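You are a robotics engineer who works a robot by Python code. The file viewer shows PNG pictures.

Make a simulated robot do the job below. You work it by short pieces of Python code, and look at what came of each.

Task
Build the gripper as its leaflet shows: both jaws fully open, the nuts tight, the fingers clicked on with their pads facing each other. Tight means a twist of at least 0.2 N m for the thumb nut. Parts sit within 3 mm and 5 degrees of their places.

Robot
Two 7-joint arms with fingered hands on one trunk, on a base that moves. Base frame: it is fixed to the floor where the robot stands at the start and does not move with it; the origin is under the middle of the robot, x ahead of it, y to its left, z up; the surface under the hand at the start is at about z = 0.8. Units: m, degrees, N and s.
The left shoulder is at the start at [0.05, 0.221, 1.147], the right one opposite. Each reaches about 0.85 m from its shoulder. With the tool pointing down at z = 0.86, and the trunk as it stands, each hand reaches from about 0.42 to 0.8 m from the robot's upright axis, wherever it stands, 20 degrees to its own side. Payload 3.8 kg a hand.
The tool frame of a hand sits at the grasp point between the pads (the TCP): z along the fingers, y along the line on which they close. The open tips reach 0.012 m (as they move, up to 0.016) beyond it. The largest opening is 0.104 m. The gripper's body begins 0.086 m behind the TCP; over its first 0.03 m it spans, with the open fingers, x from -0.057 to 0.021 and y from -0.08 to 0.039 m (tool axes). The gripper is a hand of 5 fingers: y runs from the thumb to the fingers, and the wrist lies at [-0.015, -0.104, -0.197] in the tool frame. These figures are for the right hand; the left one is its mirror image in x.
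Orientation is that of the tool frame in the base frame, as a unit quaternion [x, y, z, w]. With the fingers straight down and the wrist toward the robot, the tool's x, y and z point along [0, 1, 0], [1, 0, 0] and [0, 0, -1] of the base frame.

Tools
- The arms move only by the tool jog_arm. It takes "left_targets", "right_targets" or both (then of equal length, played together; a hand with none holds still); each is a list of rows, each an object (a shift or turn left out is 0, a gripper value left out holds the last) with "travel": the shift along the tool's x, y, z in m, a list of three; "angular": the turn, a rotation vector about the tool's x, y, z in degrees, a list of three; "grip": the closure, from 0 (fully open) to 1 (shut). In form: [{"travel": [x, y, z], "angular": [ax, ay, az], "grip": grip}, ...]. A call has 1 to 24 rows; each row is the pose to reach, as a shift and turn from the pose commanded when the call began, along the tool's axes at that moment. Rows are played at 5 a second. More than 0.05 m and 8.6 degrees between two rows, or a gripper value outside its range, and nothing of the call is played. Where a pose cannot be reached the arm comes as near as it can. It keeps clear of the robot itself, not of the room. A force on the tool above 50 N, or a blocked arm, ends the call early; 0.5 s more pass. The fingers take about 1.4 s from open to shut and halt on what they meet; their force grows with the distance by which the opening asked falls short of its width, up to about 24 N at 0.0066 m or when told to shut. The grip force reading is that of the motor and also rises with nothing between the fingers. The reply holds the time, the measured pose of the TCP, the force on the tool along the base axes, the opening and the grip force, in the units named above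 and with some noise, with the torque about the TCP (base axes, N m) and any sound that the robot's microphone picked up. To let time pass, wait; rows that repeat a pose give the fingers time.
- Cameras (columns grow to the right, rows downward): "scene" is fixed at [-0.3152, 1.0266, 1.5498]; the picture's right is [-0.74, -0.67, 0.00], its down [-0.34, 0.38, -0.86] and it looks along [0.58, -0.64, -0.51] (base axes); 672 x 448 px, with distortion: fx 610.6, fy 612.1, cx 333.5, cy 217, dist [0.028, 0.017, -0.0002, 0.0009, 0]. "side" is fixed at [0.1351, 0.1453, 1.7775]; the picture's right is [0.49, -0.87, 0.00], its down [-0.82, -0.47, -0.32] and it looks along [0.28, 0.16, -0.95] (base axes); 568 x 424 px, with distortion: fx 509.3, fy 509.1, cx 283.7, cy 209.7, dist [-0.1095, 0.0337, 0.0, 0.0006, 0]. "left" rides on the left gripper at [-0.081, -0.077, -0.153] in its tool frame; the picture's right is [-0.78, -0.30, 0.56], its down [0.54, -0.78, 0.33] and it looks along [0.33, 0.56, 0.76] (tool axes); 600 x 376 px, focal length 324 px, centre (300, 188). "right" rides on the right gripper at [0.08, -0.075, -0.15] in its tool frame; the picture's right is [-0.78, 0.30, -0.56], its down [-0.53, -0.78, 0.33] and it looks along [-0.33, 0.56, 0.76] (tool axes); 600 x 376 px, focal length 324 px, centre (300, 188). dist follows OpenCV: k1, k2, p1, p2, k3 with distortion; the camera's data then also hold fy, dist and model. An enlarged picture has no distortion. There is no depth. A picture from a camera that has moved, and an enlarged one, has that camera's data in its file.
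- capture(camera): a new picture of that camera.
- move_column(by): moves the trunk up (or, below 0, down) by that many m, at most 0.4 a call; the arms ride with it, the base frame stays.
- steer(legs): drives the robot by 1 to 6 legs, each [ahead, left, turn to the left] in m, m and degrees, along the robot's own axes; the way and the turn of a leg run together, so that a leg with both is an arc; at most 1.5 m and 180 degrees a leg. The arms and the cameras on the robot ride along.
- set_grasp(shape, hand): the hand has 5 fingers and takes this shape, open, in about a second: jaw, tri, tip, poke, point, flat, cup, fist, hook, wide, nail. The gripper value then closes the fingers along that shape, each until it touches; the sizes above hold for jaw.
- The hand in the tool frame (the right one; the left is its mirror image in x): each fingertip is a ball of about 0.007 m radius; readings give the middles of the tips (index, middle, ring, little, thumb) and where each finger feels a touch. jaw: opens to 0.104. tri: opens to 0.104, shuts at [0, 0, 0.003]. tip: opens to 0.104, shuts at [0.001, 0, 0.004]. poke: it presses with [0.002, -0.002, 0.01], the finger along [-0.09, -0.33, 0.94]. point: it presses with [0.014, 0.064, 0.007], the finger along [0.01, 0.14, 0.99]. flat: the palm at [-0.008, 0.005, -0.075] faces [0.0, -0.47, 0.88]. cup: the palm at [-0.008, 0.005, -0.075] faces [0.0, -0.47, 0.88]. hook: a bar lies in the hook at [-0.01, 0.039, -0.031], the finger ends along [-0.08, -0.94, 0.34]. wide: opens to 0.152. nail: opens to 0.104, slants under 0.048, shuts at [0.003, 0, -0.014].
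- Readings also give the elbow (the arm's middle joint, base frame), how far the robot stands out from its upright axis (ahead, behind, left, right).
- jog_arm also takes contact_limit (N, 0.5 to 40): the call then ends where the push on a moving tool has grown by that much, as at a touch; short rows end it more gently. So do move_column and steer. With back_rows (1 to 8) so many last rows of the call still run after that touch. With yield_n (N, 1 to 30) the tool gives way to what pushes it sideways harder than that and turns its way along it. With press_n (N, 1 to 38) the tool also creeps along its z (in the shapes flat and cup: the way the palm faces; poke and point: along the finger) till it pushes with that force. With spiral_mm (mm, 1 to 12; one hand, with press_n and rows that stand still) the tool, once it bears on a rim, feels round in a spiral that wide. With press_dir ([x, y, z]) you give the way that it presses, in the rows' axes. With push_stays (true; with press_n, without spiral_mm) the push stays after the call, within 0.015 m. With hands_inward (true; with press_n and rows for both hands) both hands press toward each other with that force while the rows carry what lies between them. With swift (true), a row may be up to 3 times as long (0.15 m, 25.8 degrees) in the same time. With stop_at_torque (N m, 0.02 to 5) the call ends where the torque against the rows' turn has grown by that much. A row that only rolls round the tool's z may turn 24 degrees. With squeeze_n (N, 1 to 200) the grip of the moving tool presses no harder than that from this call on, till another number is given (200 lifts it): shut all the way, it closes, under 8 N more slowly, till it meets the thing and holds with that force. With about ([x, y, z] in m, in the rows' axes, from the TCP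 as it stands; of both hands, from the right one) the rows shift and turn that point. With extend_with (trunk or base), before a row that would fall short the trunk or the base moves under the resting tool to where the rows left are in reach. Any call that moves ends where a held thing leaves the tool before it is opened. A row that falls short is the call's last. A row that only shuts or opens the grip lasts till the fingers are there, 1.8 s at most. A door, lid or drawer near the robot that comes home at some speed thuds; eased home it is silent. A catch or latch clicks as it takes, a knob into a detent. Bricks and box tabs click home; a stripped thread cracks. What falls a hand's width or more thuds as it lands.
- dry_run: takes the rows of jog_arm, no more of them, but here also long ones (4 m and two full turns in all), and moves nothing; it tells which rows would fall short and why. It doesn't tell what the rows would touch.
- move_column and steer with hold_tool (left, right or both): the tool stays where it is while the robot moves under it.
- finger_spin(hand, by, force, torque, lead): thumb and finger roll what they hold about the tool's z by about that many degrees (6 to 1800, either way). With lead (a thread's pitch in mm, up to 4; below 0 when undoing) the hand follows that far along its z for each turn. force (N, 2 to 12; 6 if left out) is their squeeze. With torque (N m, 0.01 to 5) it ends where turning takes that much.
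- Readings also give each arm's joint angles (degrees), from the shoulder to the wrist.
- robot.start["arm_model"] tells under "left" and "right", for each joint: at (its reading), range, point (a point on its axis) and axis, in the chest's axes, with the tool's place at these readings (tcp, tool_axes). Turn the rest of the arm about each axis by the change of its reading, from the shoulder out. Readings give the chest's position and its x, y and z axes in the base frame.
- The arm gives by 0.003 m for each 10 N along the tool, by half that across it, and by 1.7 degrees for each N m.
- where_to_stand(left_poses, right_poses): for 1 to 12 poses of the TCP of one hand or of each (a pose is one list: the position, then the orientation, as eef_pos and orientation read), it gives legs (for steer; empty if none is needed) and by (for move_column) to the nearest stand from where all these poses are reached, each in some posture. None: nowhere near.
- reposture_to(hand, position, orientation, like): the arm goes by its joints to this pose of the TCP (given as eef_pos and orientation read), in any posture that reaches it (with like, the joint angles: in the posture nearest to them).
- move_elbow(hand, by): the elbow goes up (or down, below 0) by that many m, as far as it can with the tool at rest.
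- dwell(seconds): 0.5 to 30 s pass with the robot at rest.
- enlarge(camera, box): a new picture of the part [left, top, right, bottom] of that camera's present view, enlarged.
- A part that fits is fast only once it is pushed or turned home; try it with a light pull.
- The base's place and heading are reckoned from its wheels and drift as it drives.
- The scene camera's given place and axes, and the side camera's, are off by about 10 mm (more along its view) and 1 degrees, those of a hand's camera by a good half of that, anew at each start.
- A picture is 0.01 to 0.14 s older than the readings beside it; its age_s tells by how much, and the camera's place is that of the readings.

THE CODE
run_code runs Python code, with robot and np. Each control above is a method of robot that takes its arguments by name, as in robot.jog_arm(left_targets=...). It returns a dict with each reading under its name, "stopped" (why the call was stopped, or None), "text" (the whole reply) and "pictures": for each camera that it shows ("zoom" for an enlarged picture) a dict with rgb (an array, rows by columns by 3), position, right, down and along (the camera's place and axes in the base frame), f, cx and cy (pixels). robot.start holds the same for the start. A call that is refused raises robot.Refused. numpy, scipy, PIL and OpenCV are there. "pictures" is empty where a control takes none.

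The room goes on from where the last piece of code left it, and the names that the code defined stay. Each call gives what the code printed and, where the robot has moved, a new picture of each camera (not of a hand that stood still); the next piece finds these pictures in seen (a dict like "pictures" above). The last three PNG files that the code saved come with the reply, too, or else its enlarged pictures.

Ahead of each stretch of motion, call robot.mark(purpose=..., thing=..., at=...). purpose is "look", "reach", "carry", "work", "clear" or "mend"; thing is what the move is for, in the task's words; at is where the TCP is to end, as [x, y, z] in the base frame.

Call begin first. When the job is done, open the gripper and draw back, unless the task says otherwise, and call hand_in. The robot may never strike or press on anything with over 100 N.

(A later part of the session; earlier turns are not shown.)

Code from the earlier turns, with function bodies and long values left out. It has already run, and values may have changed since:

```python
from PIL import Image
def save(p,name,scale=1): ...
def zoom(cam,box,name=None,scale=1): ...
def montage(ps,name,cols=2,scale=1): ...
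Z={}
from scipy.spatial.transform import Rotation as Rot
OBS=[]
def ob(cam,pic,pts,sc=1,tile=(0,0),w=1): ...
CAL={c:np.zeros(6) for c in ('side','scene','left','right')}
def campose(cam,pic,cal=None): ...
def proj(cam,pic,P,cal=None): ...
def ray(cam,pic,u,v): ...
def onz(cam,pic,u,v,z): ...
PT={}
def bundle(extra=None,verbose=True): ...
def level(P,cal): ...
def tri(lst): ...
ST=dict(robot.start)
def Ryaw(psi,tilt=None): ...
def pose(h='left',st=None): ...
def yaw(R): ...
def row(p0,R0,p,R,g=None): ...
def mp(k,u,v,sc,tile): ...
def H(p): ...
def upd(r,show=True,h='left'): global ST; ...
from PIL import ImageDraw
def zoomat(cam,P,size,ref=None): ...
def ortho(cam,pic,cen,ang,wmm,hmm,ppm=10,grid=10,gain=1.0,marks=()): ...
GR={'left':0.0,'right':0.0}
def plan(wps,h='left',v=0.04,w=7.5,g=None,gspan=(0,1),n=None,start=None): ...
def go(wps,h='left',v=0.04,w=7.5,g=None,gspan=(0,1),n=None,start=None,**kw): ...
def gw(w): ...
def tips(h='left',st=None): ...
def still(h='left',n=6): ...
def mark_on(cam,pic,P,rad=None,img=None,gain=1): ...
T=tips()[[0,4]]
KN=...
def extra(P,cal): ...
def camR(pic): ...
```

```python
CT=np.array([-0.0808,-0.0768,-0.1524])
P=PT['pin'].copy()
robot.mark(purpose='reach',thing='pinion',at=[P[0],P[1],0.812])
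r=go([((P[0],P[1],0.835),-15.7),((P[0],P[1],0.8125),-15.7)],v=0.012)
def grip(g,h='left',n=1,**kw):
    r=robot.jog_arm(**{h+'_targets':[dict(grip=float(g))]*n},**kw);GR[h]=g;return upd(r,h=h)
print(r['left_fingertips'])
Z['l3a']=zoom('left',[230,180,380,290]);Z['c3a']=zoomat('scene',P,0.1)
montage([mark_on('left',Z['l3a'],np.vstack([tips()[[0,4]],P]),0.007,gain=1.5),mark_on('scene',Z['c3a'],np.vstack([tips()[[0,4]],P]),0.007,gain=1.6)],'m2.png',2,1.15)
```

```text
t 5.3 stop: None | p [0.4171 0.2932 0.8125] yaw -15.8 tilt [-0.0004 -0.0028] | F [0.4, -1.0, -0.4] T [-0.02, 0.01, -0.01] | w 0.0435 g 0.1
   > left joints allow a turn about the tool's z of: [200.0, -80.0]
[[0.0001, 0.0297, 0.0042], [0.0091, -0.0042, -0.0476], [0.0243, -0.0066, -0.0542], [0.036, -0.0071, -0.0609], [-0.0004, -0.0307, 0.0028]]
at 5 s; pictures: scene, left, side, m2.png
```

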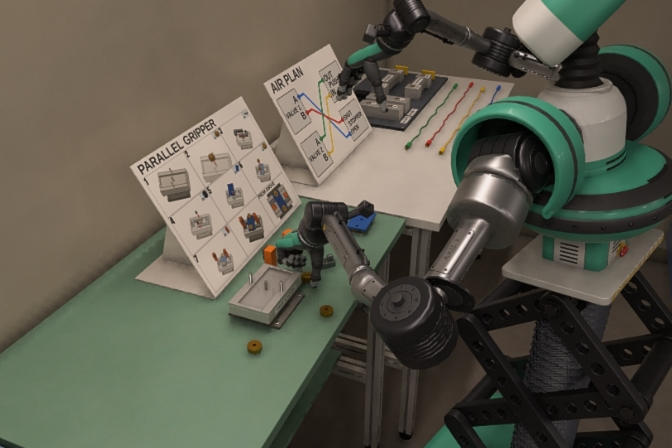

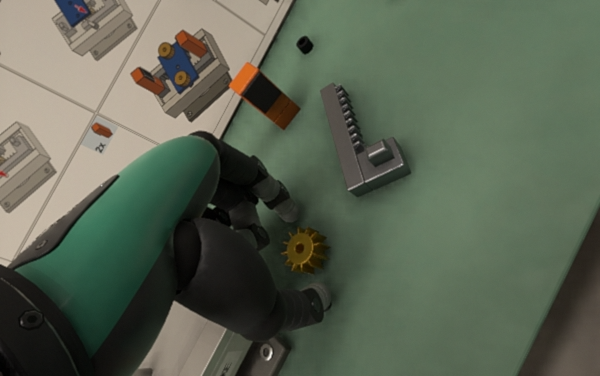

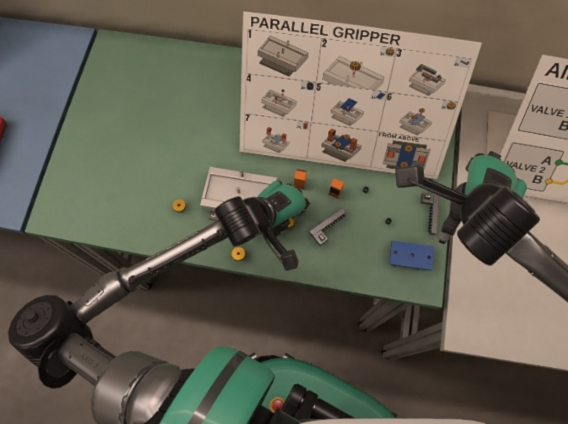

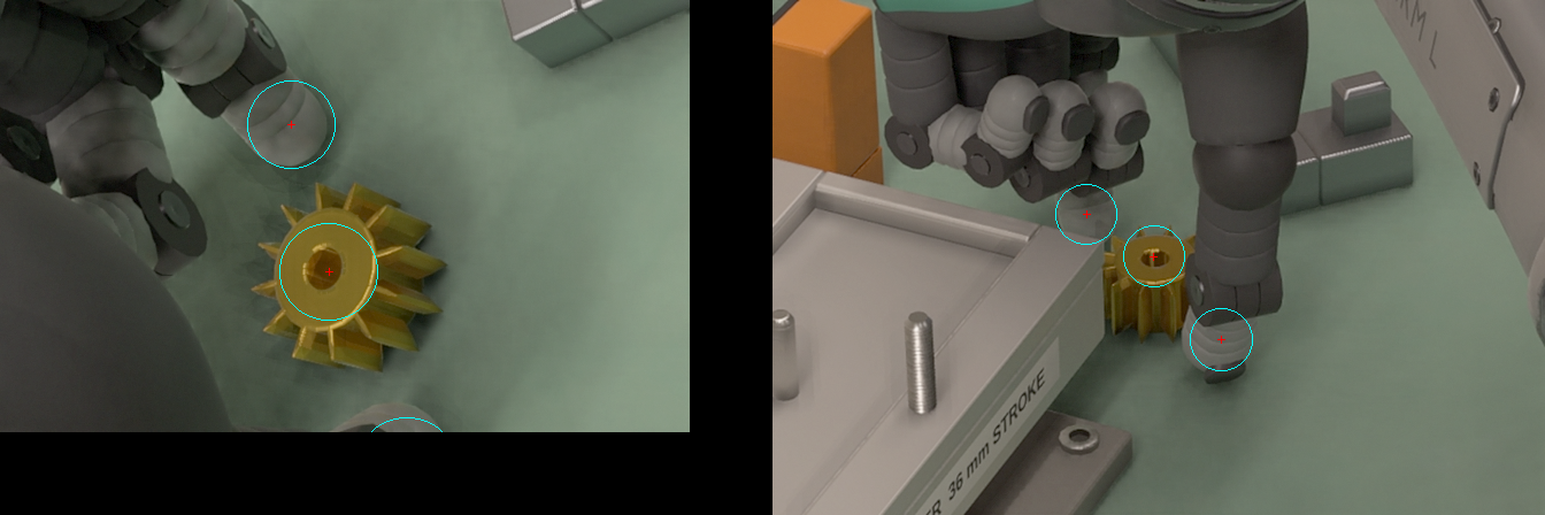

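```python
ob('left',Z['l3a'],dict(pin=(325,267)),1.15)
Z['l3b']=zoom('left',[225,25,425,205]);
r=grip(1.0,squeeze_n=10)
print(r['left_fingertips'])
Z['l4a']=zoom('left',[230,190,380,300]);Z['c4a']=zoomat('scene',P,0.1)
montage([mark_on('left',Z['l4a'],np.vstack([tips()[[0,4]],P]),0.007,gain=1.5),mark_on('scene',Z['c4a'],np.vstack([tips()[[0,4]],P]),0.007,gain=1.6),mark_on('left',Z['l3b'],np.array(list(PT.values())))],'m2.png',2,1.15)
```

```text
t 7.0 stop: None | p [0.4171 0.2933 0.8125] yaw -15.8 tilt [-0.0004 -0.0028] | F [-0.6, 0.0, 0.1] T [-0.02, 0.05, -0.01] | w 0.0204 g 4.1
   > left_touch: [[0.0007, 0.0113, 0.0036], -, -, -, [-0.0006, -0.0155, 0.0025]]
   > left joints allow a turn about the tool's z of: [200.0, -80.0]
[[-0.0008, 0.0151, 0.0044], [0.0088, -0.0035, -0.0506], [0.0256, -0.0069, -0.0586], [0.0364, -0.0083, -0.065], [0.0008, -0.0201, 0.0033]]
at 7 s; pictures: scene, left, side, m2.png
```

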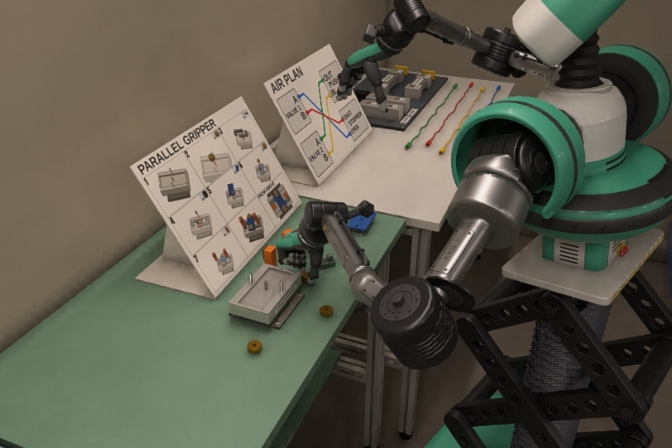

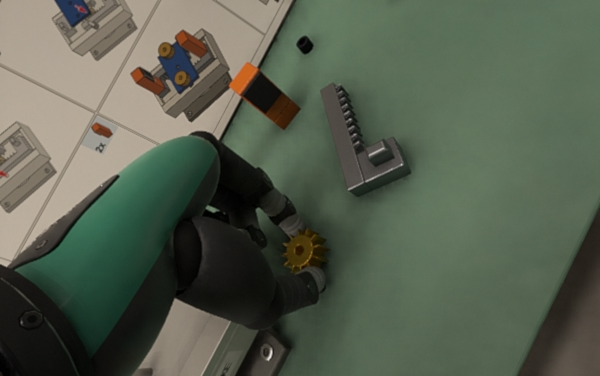

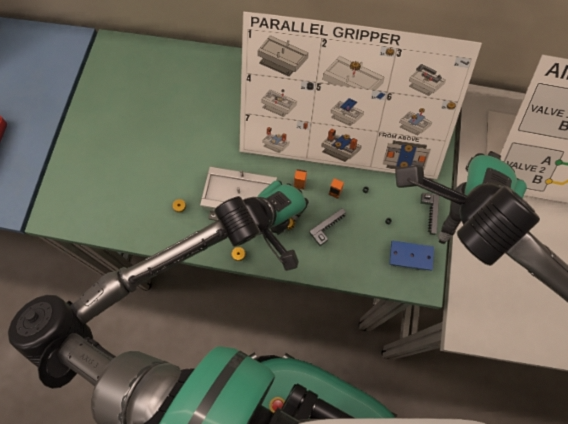

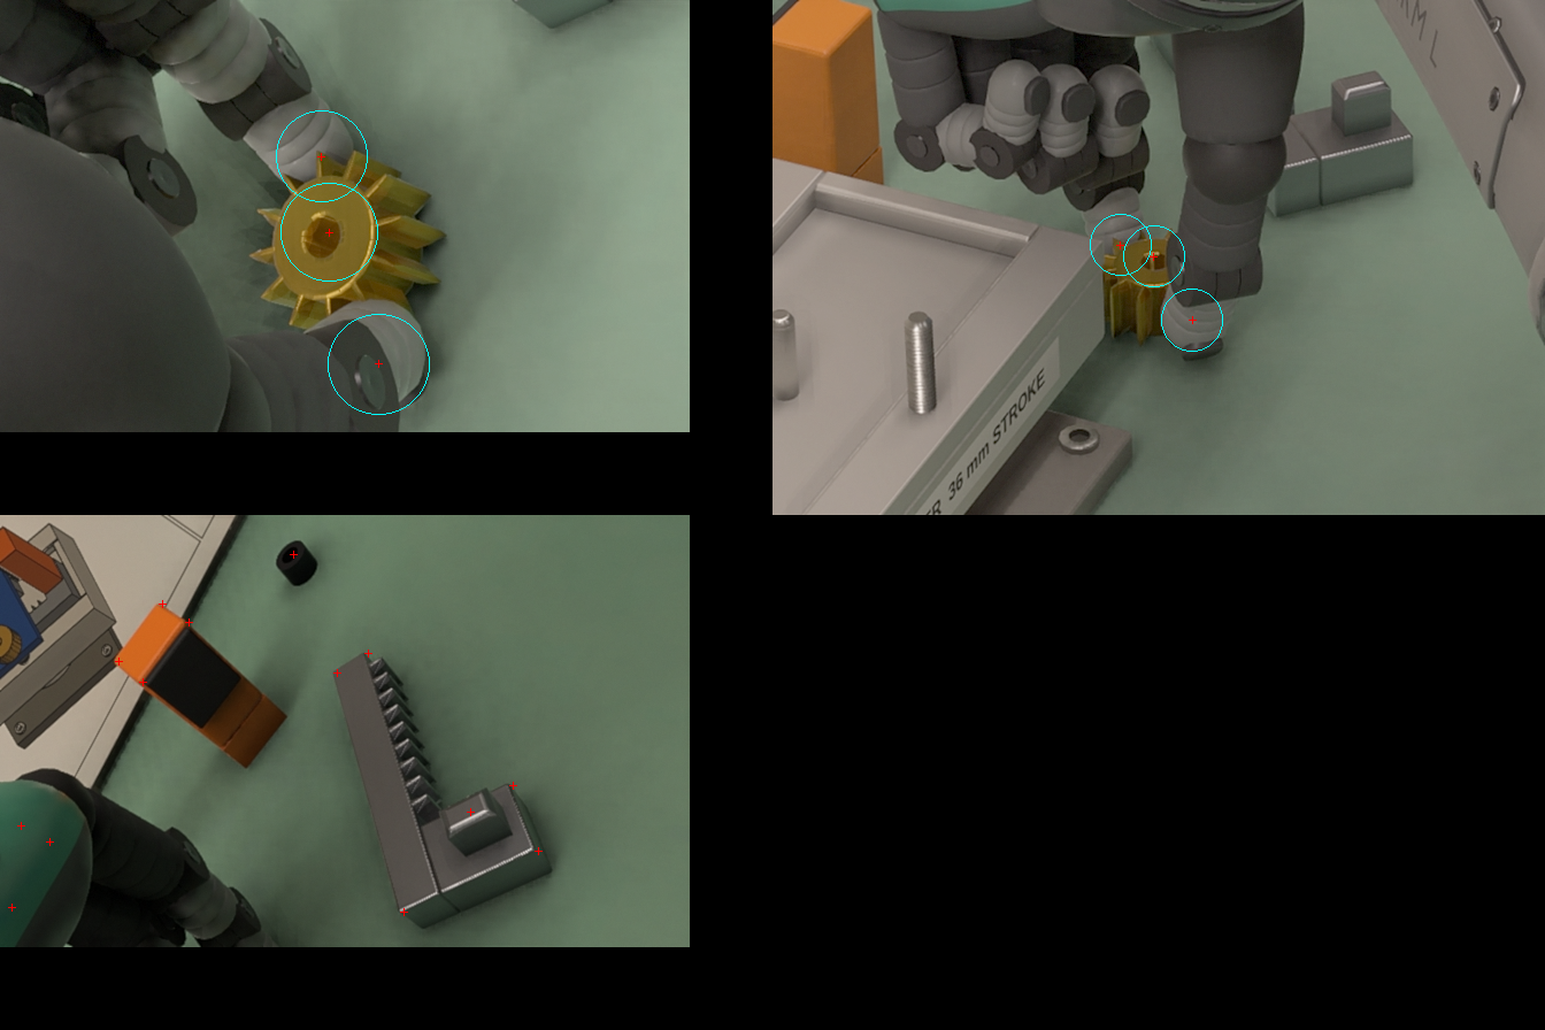

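```python
ob('left',Z['l3b'],dict(r1a=(333,673),r1b=(365,653),r1c=(399,910),r1d=(533,848),r1e=(509,784),r1p=(468,810),sp1=(290,554)),1.15,(0,1))
def tcp_for(P,off,psi):
    R=Ryaw(psi) if np.isscalar(psi) else psi
    return np.array(P)-R@np.array(off)
tg=tcp_for([*PT['sC'][:2],0.88],[0,-0.002,0],-56.1)
robot.mark(purpose='carry',thing='pinion',at=[tg[0],tg[1],0.851])
p,R=pose()
r=go([(p+[0,0,0.03],-15.8),(p+[0,0.012,0.075],-24),(tg+[0,-0.012,0.018],-53),(tg,-56.1)],v=0.025)
print(r['left_fingertips'])
Z['l5a']=zoom('left',[240,200,400,310]);Z['l5b']=zoom('left',[150,130,500,376]);Z['c5a']=zoomat('scene',PT['sC'],0.1);Z['s5a']=zoomat('side',PT['sC'],0.16)
allP=np.array(list(PT.values()))
montage([mark_on('left',Z['l5a'],allP,gain=1.3),mark_on('left',Z['l5b'],allP,gain=1.3),mark_on('scene',Z['c5a'],allP,gain=1.5),mark_on('side',Z['s5a'],allP,gain=1.5)],'m2.png',2,1.15)
```

```text
t 9.6 stop: None | p [0.4141 0.4029 0.8786] yaw -56.2 tilt [-0.0006  0.0019] | F [0.0, -0.4, -0.3] T [0.02, 0.03, 0.01] | w 0.0209 g 4.6
   > left_touch: [[0.0004, 0.0122, 0.0035], -, -, -, [0.0002, -0.0153, 0.0031]]
   > left joints allow a turn about the tool's z of: [140.0, -140.0]
[[-0.0013, 0.0156, 0.0039], [0.0094, -0.0024, -0.0572], [0.025, -0.0061, -0.0626], [0.0358, -0.0053, -0.0693], [0.0, -0.0212, 0.0033]]
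at 10 s; pictures: scene, left, side, m2.png
```

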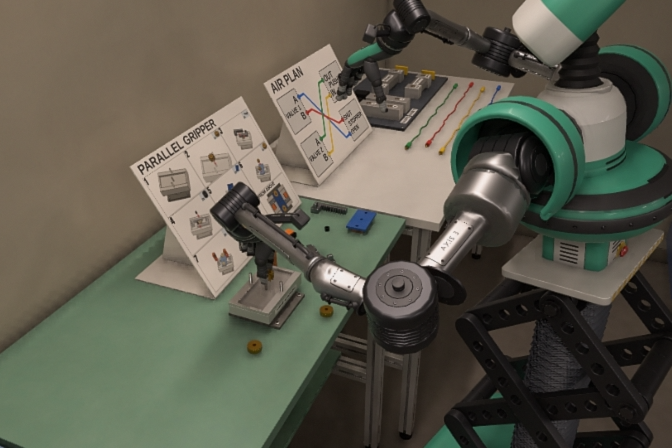

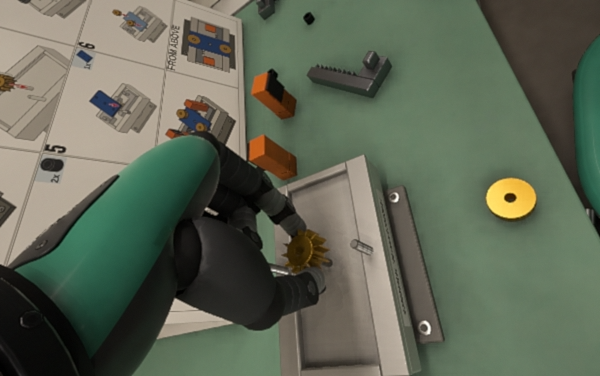

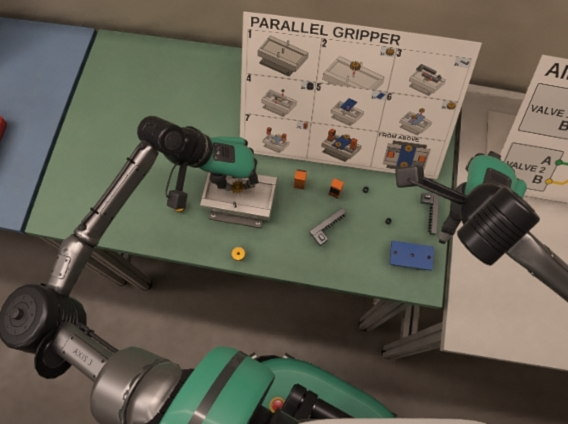

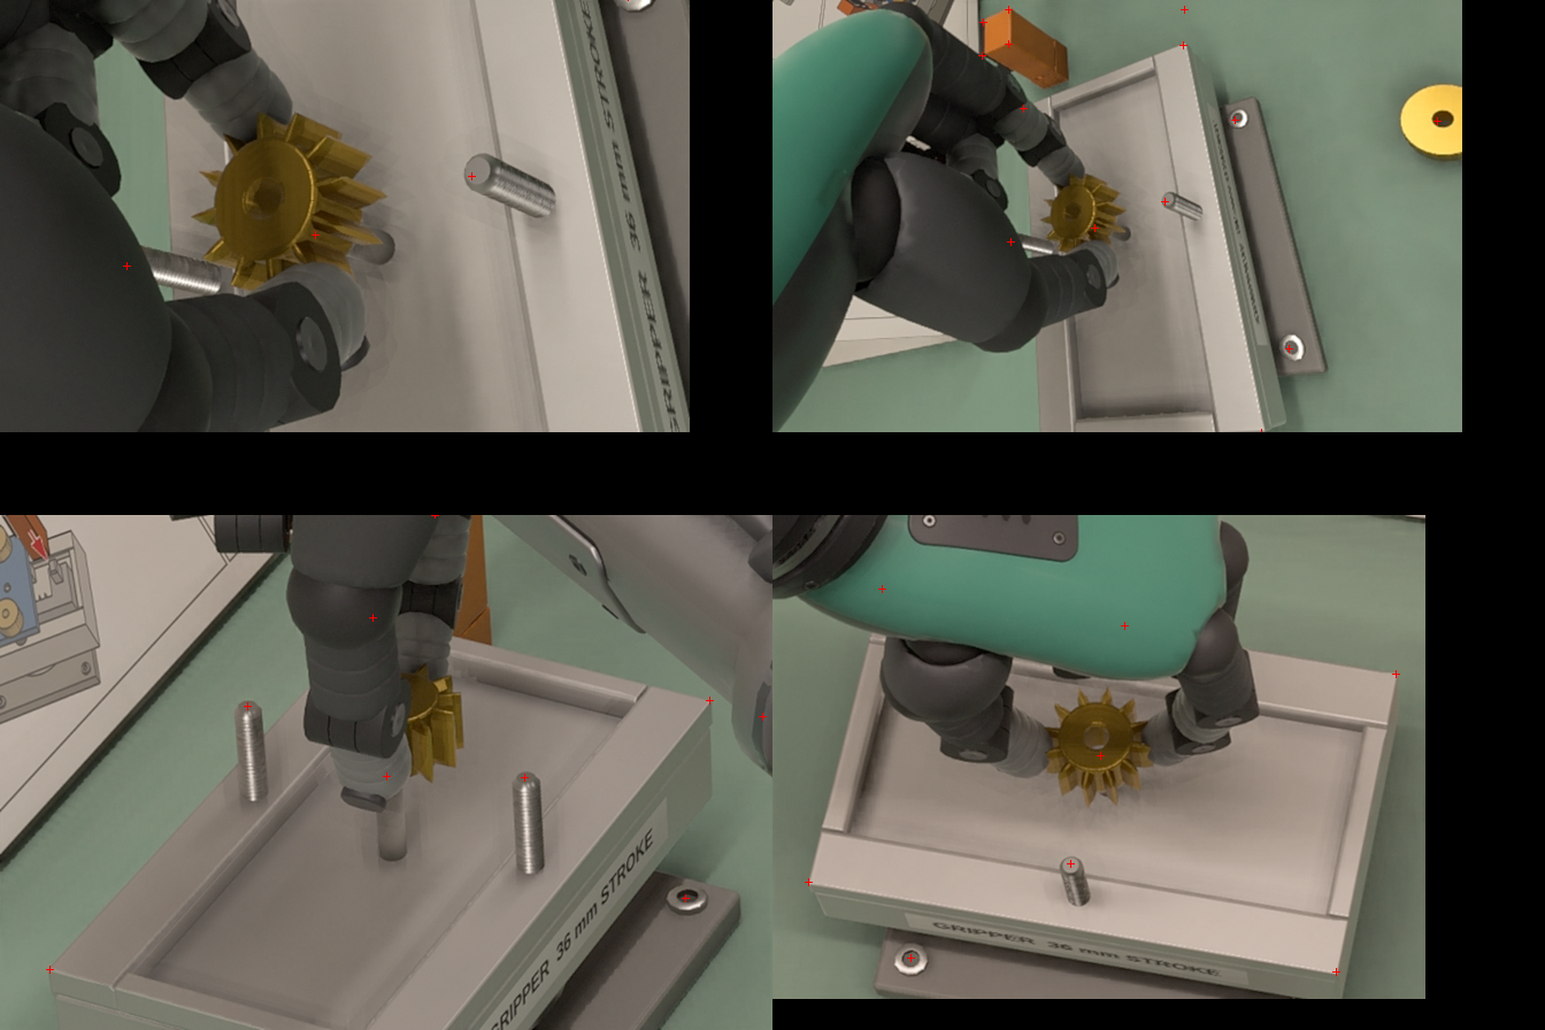

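```python
ob('left',Z['l5a'],dict(sN=(479,173)),1.15)
ob('left',Z['l5b'],dict(scR=(1239,118),scL=(1293,347),n2=(1443,119),hNR=(1185,44)),1.15,(1,0))
bundle(extra)
Z['l5c']=zoom('left',[270,222,345,282]);Z['s5c']=zoomat('side',PT['sC']+[0,0,0.015],0.06);Z['c5c']=zoomat('scene',PT['sC']+[0,0,0.015],0.06)
def g8(p,gain=1.5): return np.clip(255*((p['rgb'] if isinstance(p,dict) else p)/255.)**(1/gain),0,255).astype(np.uint8)
montage([g8(Z['l5c']),g8(Z['s5c']),g8(Z['c5c'])],'m2.png',2,1.15)
for n in ('sF','sC','sN','hFL','hNR','r1p'): print(n,PT[n])
```

```text
rms mm 3.1329654440640913
  big ('side', 'f1a', array([ 0.8403, -0.3261]))
  big ('side', 'f1d', array([ 0.4532, -0.5495]))
  big ('left', 'f1d', array([-0.1261,  0.722 ]))
  big ('left', 'f2d', array([0.2619, 0.7193]))
  big ('scene', 'r1b', array([-0.958 , -0.1598]))
  big ('left', 'r1c', array([-0.128 ,  0.8891]))
  big ('left', 'r1a', array([-0.2127,  1.3288]))
  big ('left', 'r1b', array([-0.2332,  1.4243]))
  big ('left', 'r1c', array([-0.1886,  1.0108]))
  big ('left', 'r1d', array([-0.3763,  1.244 ]))
  big ('left', 'r1e', array([-0.4045,  1.1382]))
  big ('left', 'r1p', array([-0.4301,  1.0239]))
  big ('left', 'sp1', array([-0.4987,  2.0748]))
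  big ('left', 'sp2', array([-0.1454,  0.8568]))
  big ('left', 'pin', array([0.291 , 1.2434]))
  big ('left', 'r1a', array([  0.6615, -20.2489]))
  big ('left', 'r1b', array([  0.3505, -19.6154]))
  big ('left', 'r1c', array([  0.6728, -15.2197]))
  big ('left', 'r1d', array([  0.4969, -13.6777]))
  big ('left', 'r1e', array([  0.3625, -14.8895]))
  big ('left', 'r1p', array([ -0.0311, -13.4708]))
  big ('left', 'sp1', array([  0.7669, -25.1923]))
  big ('left', 'sN', array([18.1562, -1.5093]))
  big ('left', 'scR', array([-10.2889,  -2.5236]))
  big ('left', 'scL', array([-4.1283,  1.7183]))
  big ('left', 'n2', array([ 0.0961, -3.4382]))
  big ('left', 'hNR', array([-8.2386, -4.2528]))
side [-22.5123  -5.4996 -23.3551] [ 0.8814 -0.5373 -1.0728]
scene [ 21.0505  -6.14   -27.3379] [ 0.4911 -1.1646 -0.6777]
left [-17.1505  16.037  -33.5185] [-0.763  -1.4111 -1.0462]
right [ -7.1522  -8.6558 -47.7261] [ 1.4063 -0.9809 -0.9335]
sF [0.4253 0.4421 0.892 ]
sC [0.3945 0.431  0.8838]
sN [0.364  0.4194 0.892 ]
hFL [0.4096 0.5096 0.869 ]
hNR [0.3791 0.3523 0.8691]
r1p [0.4019 0.2465 0.8494]
at 10 s; pictures: m2.png
```

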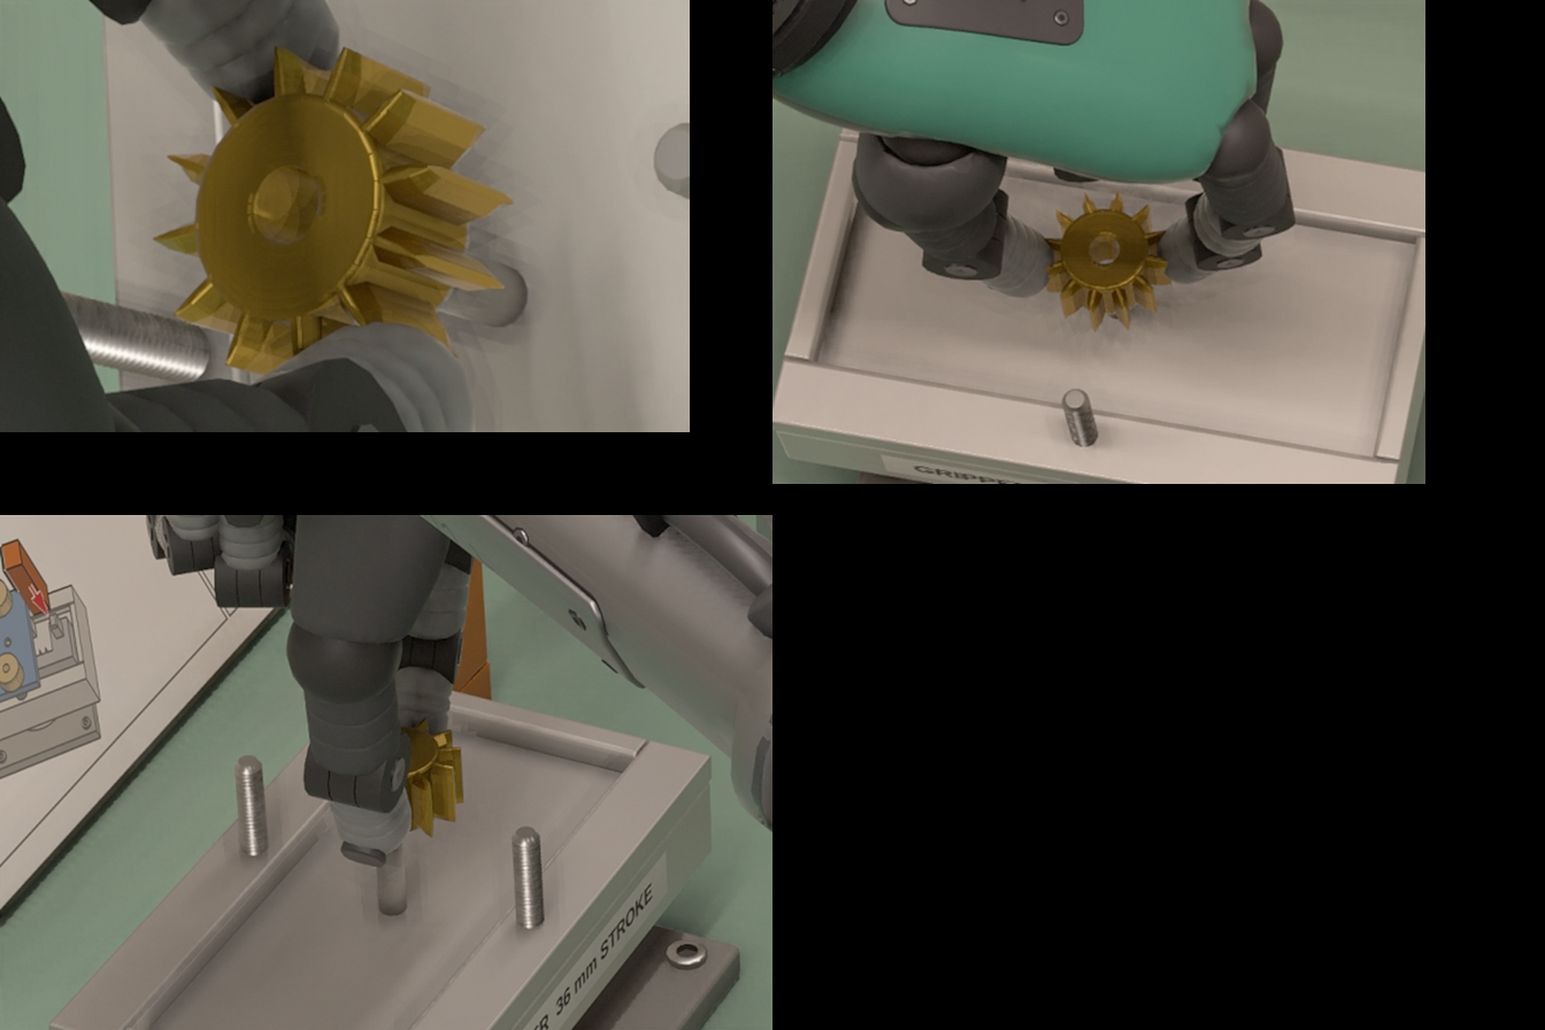

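```python
OBS[:]=[(o[0],o[1],o[2],o[3]-72,o[4],o[5]) if o[1] is Z['l3b'] else (o[0],o[1],o[2]-72,o[3],o[4],o[5]) if o[1] is Z['l5b'] else o for o in OBS]
for c in CAL: CAL[c]=np.zeros(6)
PT.clear()
bundle(extra)
for n in ('sF','sC','sN','hFL','hNR','r1p'): print(n,PT[n])
def M(u,v,tile=(0,0),sc=1.15,ts=(672,448)): return u/sc-tile[0]*ts[0],v/sc-tile[1]*ts[1]
print(np.array(extra(PT,CAL))[-2*len(KN):])
top,e=tri([('left',Z['l5c'],*M(288,205)),('side',Z['s5c'],*M(1104,249,(1,0)))]);print(top,e,top-PT['sC'])
def lines_on(cam,pic,segs,gain=1.4,img=None,col=(255,0,0)):
    I=Image.fromarray(g8(pic,gain) if img is None else img);D=ImageDraw.Draw(I)
    for s in segs:
        uv=np.atleast_2d(proj(cam,pic,np.array(s)))-.5;D.line([tuple(x) for x in uv],fill=col)
    return np.array(I)
def circ(c,r,R=np.eye(3),n=36): 
    t=np.linspace(0,2*np.pi,n+1);return np.array(c)+np.stack([r*np.cos(t),r*np.sin(t),0*t],1)@R.T
def pinion_segs(top,R):
    s=[circ(top,0.009,R)]
    for k in range(12):
        a=np.radians(30*k);d=R@np.array([np.cos(a),np.sin(a),0])*0.014
        s.append([top+d,top+d-R[:,2]*0.012])
    return s
Rp=Rot.from_euler('z',-56.2+15,degrees=True).as_matrix()
montage([lines_on(c,Z[k],pinion_segs(top,Rp)+[circ(PT['sC']-[0,0,0.02],0.003),circ(PT['sC'],0.002)]) for c,k in (('left','l5c'),('side','s5c'),('scene','c5c'))],'m2.png',2,1.15)
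```

```text
rms mm 0.25065181484956867
  big ('side', 'f1a', array([ 0.7693, -0.3396]))
  big ('side', 'f1d', array([ 0.4119, -0.5831]))
  big ('left', 'f2d', array([0.235 , 0.7759]))
  big ('scene', 'r1b', array([-0.7053, -0.4398]))
  big ('left', 'sp1', array([-0.8433,  0.2096]))
  big ('left', 'r1a', array([ 0.8559, -0.1246]))
  big ('left', 'r1c', array([0.9276, 0.4344]))
  big ('left', 'r1d', array([0.9047, 0.5392]))
  big ('left', 'r1e', array([0.685 , 0.1743]))
  big ('left', 'sp1', array([0.7214, 0.205 ]))
side [-5.8423 -3.7705 -3.8512] [0.7005 0.214  0.384 ]
scene [-2.2126  0.3754  5.1801] [0.5626 0.1739 0.1621]
left [  0.9278   1.24   -10.1967] [ 0.4636 -0.4077 -0.055 ]
right [  0.0255  -2.2616 -17.8336] [ 0.1223 -0.0133 -0.13  ]
sF [0.445  0.4171 0.8699]
sC [0.4141 0.4066 0.8606]
sN [0.3827 0.3961 0.8699]
hFL [0.4312 0.4848 0.8468]
hNR [0.3966 0.3283 0.847 ]
r1p [0.4164 0.2217 0.8274]
[-3.2153 -1.2085  2.3579  2.0306  0.2357 -4.471   1.3714  0.2348]
[0.412  0.4052 0.8807] [np.float64(0.13), np.float64(0.13)] [-0.002  -0.0014  0.0201]
at 10 s; pictures: m2.png
```

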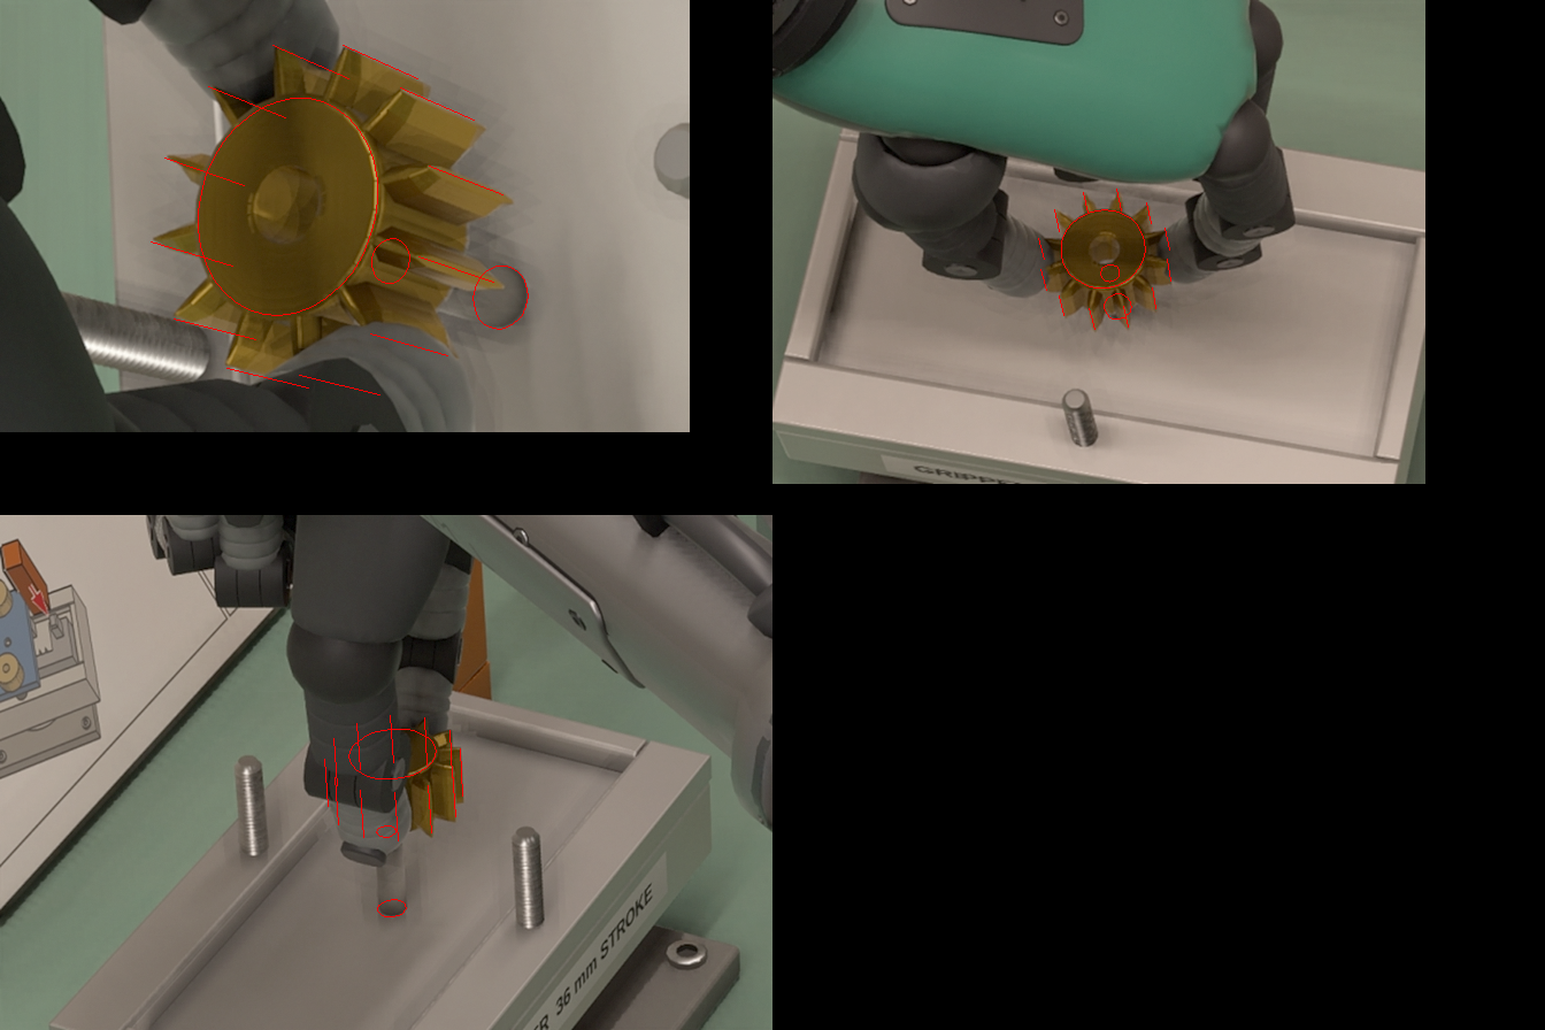

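```python
p,R=pose();d=PT['sC']-top;d[2]=0
robot.mark(purpose='carry',thing='pinion',at=list(p+d+[0,0,-0.026]))
r=go([(p+d+[0,0,-0.003],R),(p+d+[0,0,-0.008],R),(p+d+[0,0,-0.029],R)],v=0.004,contact_limit=3)
Z['l6']=zoom('left',[240,200,400,310]);Z['s6']=zoomat('side',PT['sC'],0.06);Z['c6']=zoomat('scene',PT['sC'],0.06)
montage([g8(Z['l6']),g8(Z['s6']),g8(Z['c6'])],'m2.png',2,1.15)
```

```text
t 11.8 stop: stopped in row 9 (left hand): the force on the tool changed by as much as was asked; the commanded pose now lies on the row's line, as far along as the tool got | p [0.4164 0.4038 0.8577] yaw -56.0 tilt [-0.0012  0.0038] | F [-1.8, -1.9, -2.1] T [0.0, 0.0, 0.01] | w 0.0215 g 6.8
   > left_touch: [[0.0005, 0.0119, 0.0039], -, -, -, [0.0004, -0.016, 0.0034]]
   > left joints allow a turn about the tool's z of: [140.0, -140.0]
   > stopped in row 9 (left hand): the force on the tool changed by as much as was asked; the commanded pose now lies on the row's line, as far along as the tool got
at 12 s; pictures: scene, left, side, m2.png
```

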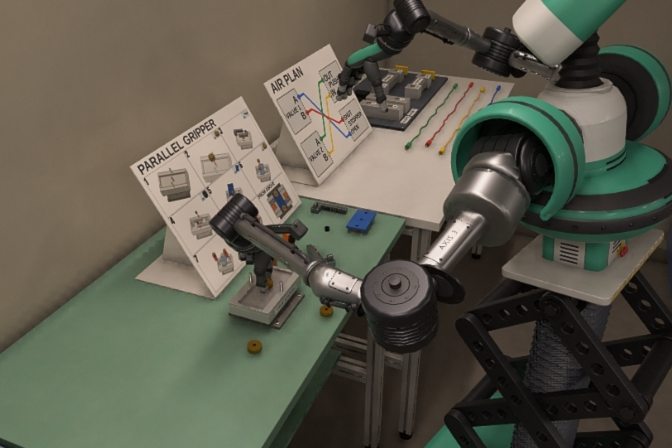

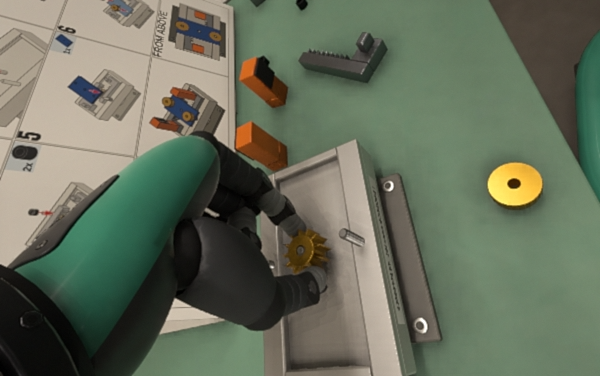

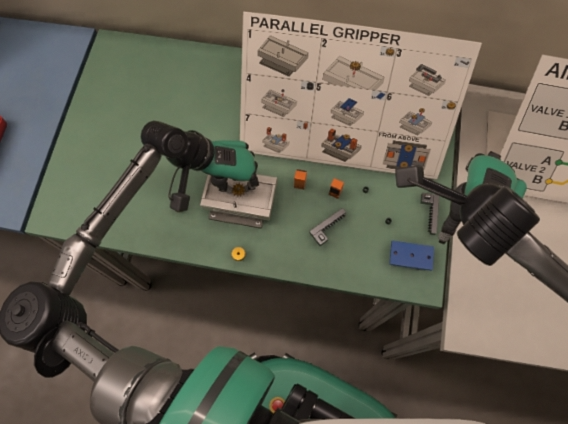

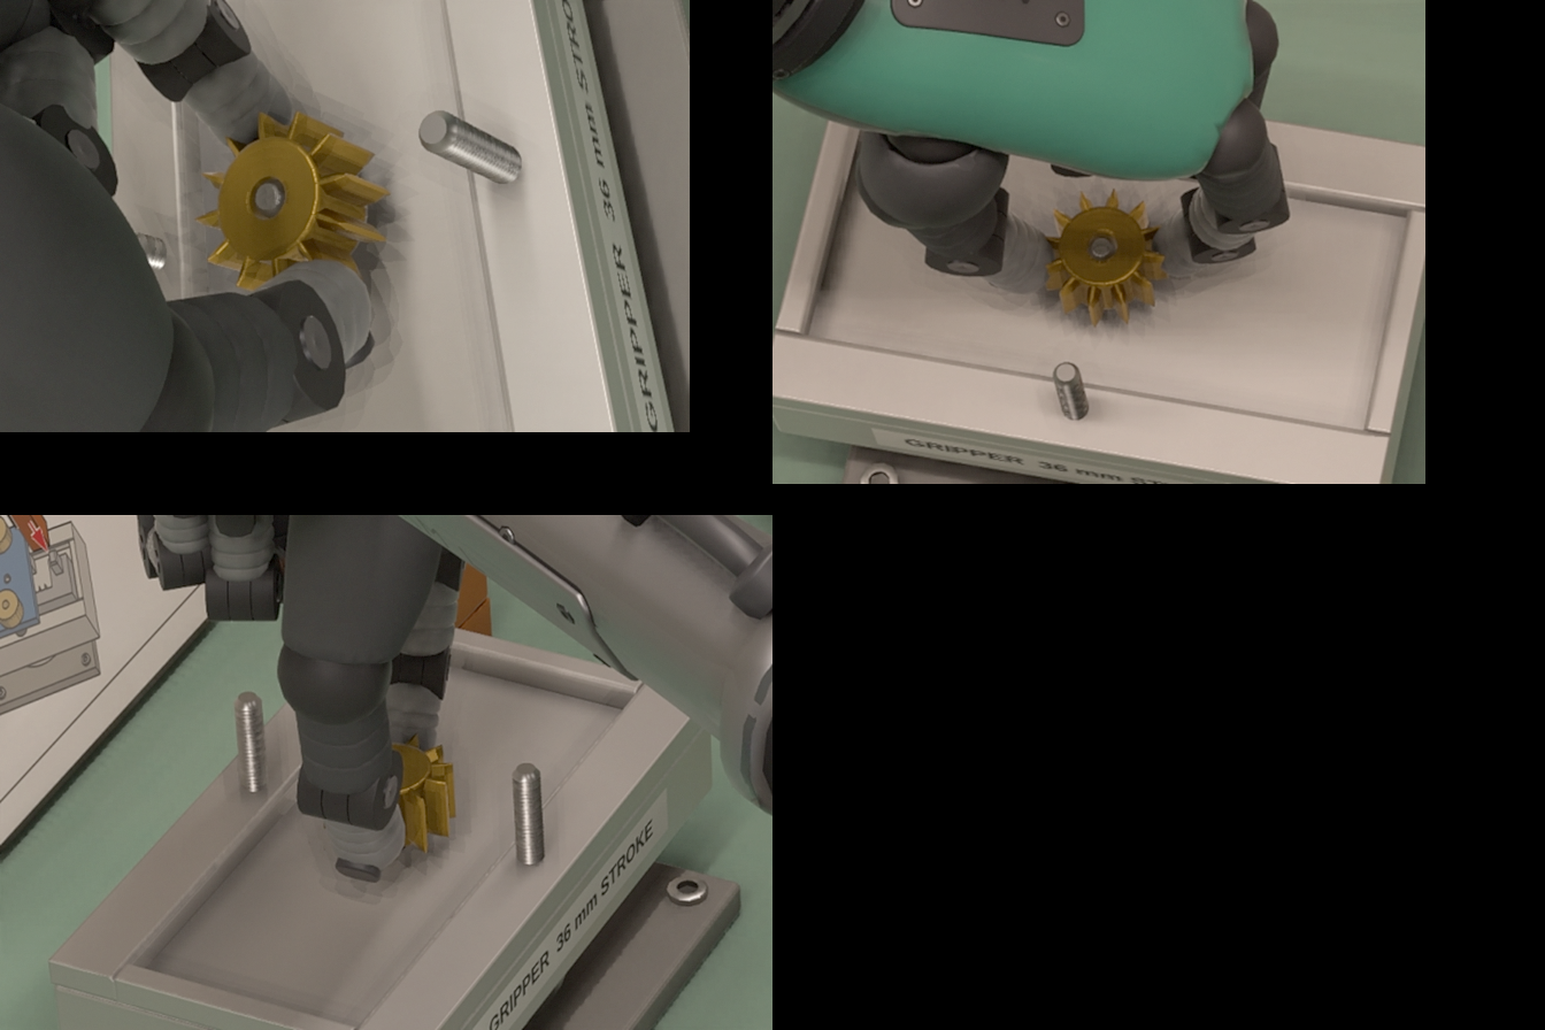

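```python
p,R=pose()
r=go([(p+[-0.0005,-0.0005,-0.002],R),(p+[-0.0005,-0.0005,-0.0065],R)],v=0.002,contact_limit=5)
```

```text
t 13.3 stop: None | p [0.4158 0.4045 0.8532] yaw -56.0 tilt [-0.0006  0.0019] | F [-2.2, -1.5, 0.6] T [-0.02, 0.02, 0.01] | w 0.0207 g 10.0
   > left_touch: [[0.0005, 0.0107, 0.0042], -, -, -, [0.0, -0.017, 0.0036]]
   > left joints allow a turn about the tool's z of: [140.0, -190.0]
at 13 s; pictures: scene, left, side
```

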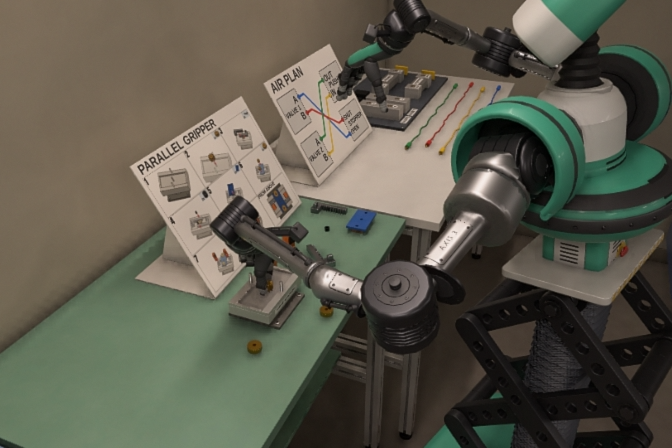

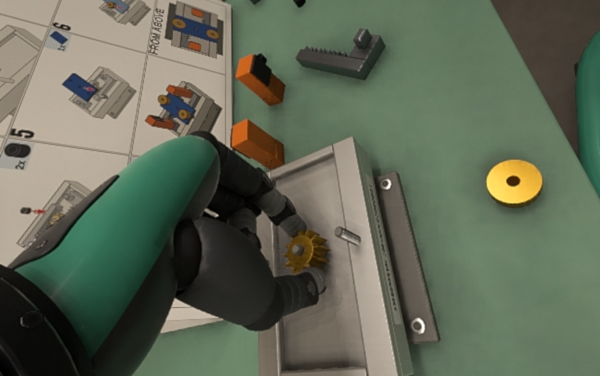

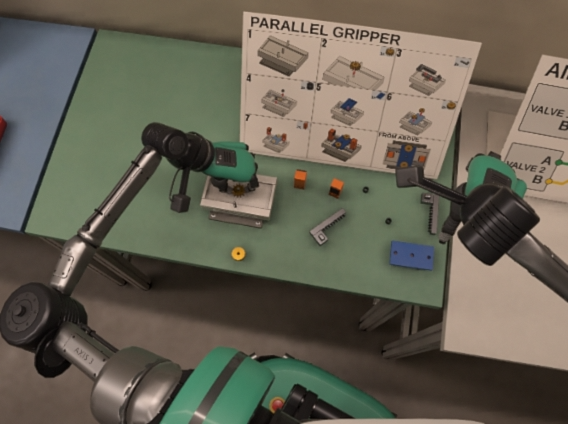

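```python
robot.mark(purpose='clear',thing='pinion',at=list(pose()[0]+[0,0,0.04]))
r=grip(gw(0.036))
def rackframe(c,a):
    e=a-c;e[2]=0;e/=np.linalg.norm(e);return e,np.array([e[1],-e[0],0]),np.degrees(np.arctan2(e[1],e[0]))
e1,e2,a1=rackframe(PT['r1c'],PT['r1a']);peg1=PT['r1c']+0.0095*e1+0.0255*e2;print(peg1,PT['r1p'],a1)
tg=tcp_for(peg1+[0,0,0.012],[0,-0.002,0],a1)
robot.mark(purpose='reach',thing='first rack',at=list(tg))
p,R=pose()
r=go([(p+[0,0,0.025],-56),(p+[0,-0.03,0.052],-50),(tg+[0,0.035,0.06],-28),(tg+[0,0,0.018],a1)],v=0.035,g=gw(0.026),gspan=(0.3,0.9))
def rack_segs(c,R):
    """c: top outer corner at the block end; R columns: along bar, toward block, up"""
    def B(u0,u1,v0,v1,z0,z1):
        q=lambda u,v,z:c+R@np.array([u,v,z])/1000
        s=[[q(u0,v0,z),q(u1,v0,z),q(u1,v1,z),q(u0,v1,z),q(u0,v0,z)] for z in(z0,z1)]
        return s+[[q(u,v,z0),q(u,v,z1)] for u in(u0,u1) for v in(v0,v1)]
    return B(0,83.7,0,11,-12,0)+B(0,19.2,11,35,-12,0)+B(5.7,13.5,19.5,31.5,0,11)
def rackR(a):
    a=np.radians(a);return np.array([[np.cos(a),np.sin(a),0],[np.sin(a),-np.cos(a),0],[0,0,1]])
def views(P,segs,lbox=[220,130,440,320],size=0.12,name='m2.png',gain=1.4):
    V['l']=zoom('left',lbox);V['s']=zoomat('side',P,size);V['c']=zoomat('scene',P,size)
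    redraw(segs,name,gain)
def redraw(segs,name='m2.png',gain=1.4):
    ims=[lines_on(c,V[k],segs,gain) for c,k in(('left','l'),('side','s'),('scene','c'))]
    T=tips()[[0,4]]
    ims=[mark_on(c,V[k],T,0.007,img=im) for im,(c,k) in zip(ims,(('left','l'),('side','s'),('scene','c')))]
    montage(ims,name,2,1.15)
V={}
views(peg1,rack_segs(PT['r1c'],rackR(a1)))
o=ortho('side',zoomat('side',PT['sC'],0.17),[*PT['sC'][:2],0.8545],-71.1,150,100,8,10,1.3);save(o,'m3.png')
```

```text
t 14.8 stop: None | p [0.4174 0.4039 0.8535] yaw -56.0 tilt [-0.0006  0.0019] | F [-0.6, -0.6, 0.4] T [-0.03, 0.03, 0.06] | w 0.0347 g 0.0
   > left joints allow a turn about the tool's z of: [140.0, -190.0]
[0.4168 0.2215 0.8149] [0.4164 0.2217 0.8274] -25.14083422919109
t 17.1 stop: None | p [0.4162 0.22   0.8444] yaw -25.6 tilt [0.0045 0.0004] | F [0.4, -0.1, -0.9] T [0.0, 0.02, 0.0] | w 0.0248 g 0.0
   > left joints allow a turn about the tool's z of: [200.0, -70.0]
at 17 s; pictures: scene, left, side, m2.png, m3.png
```

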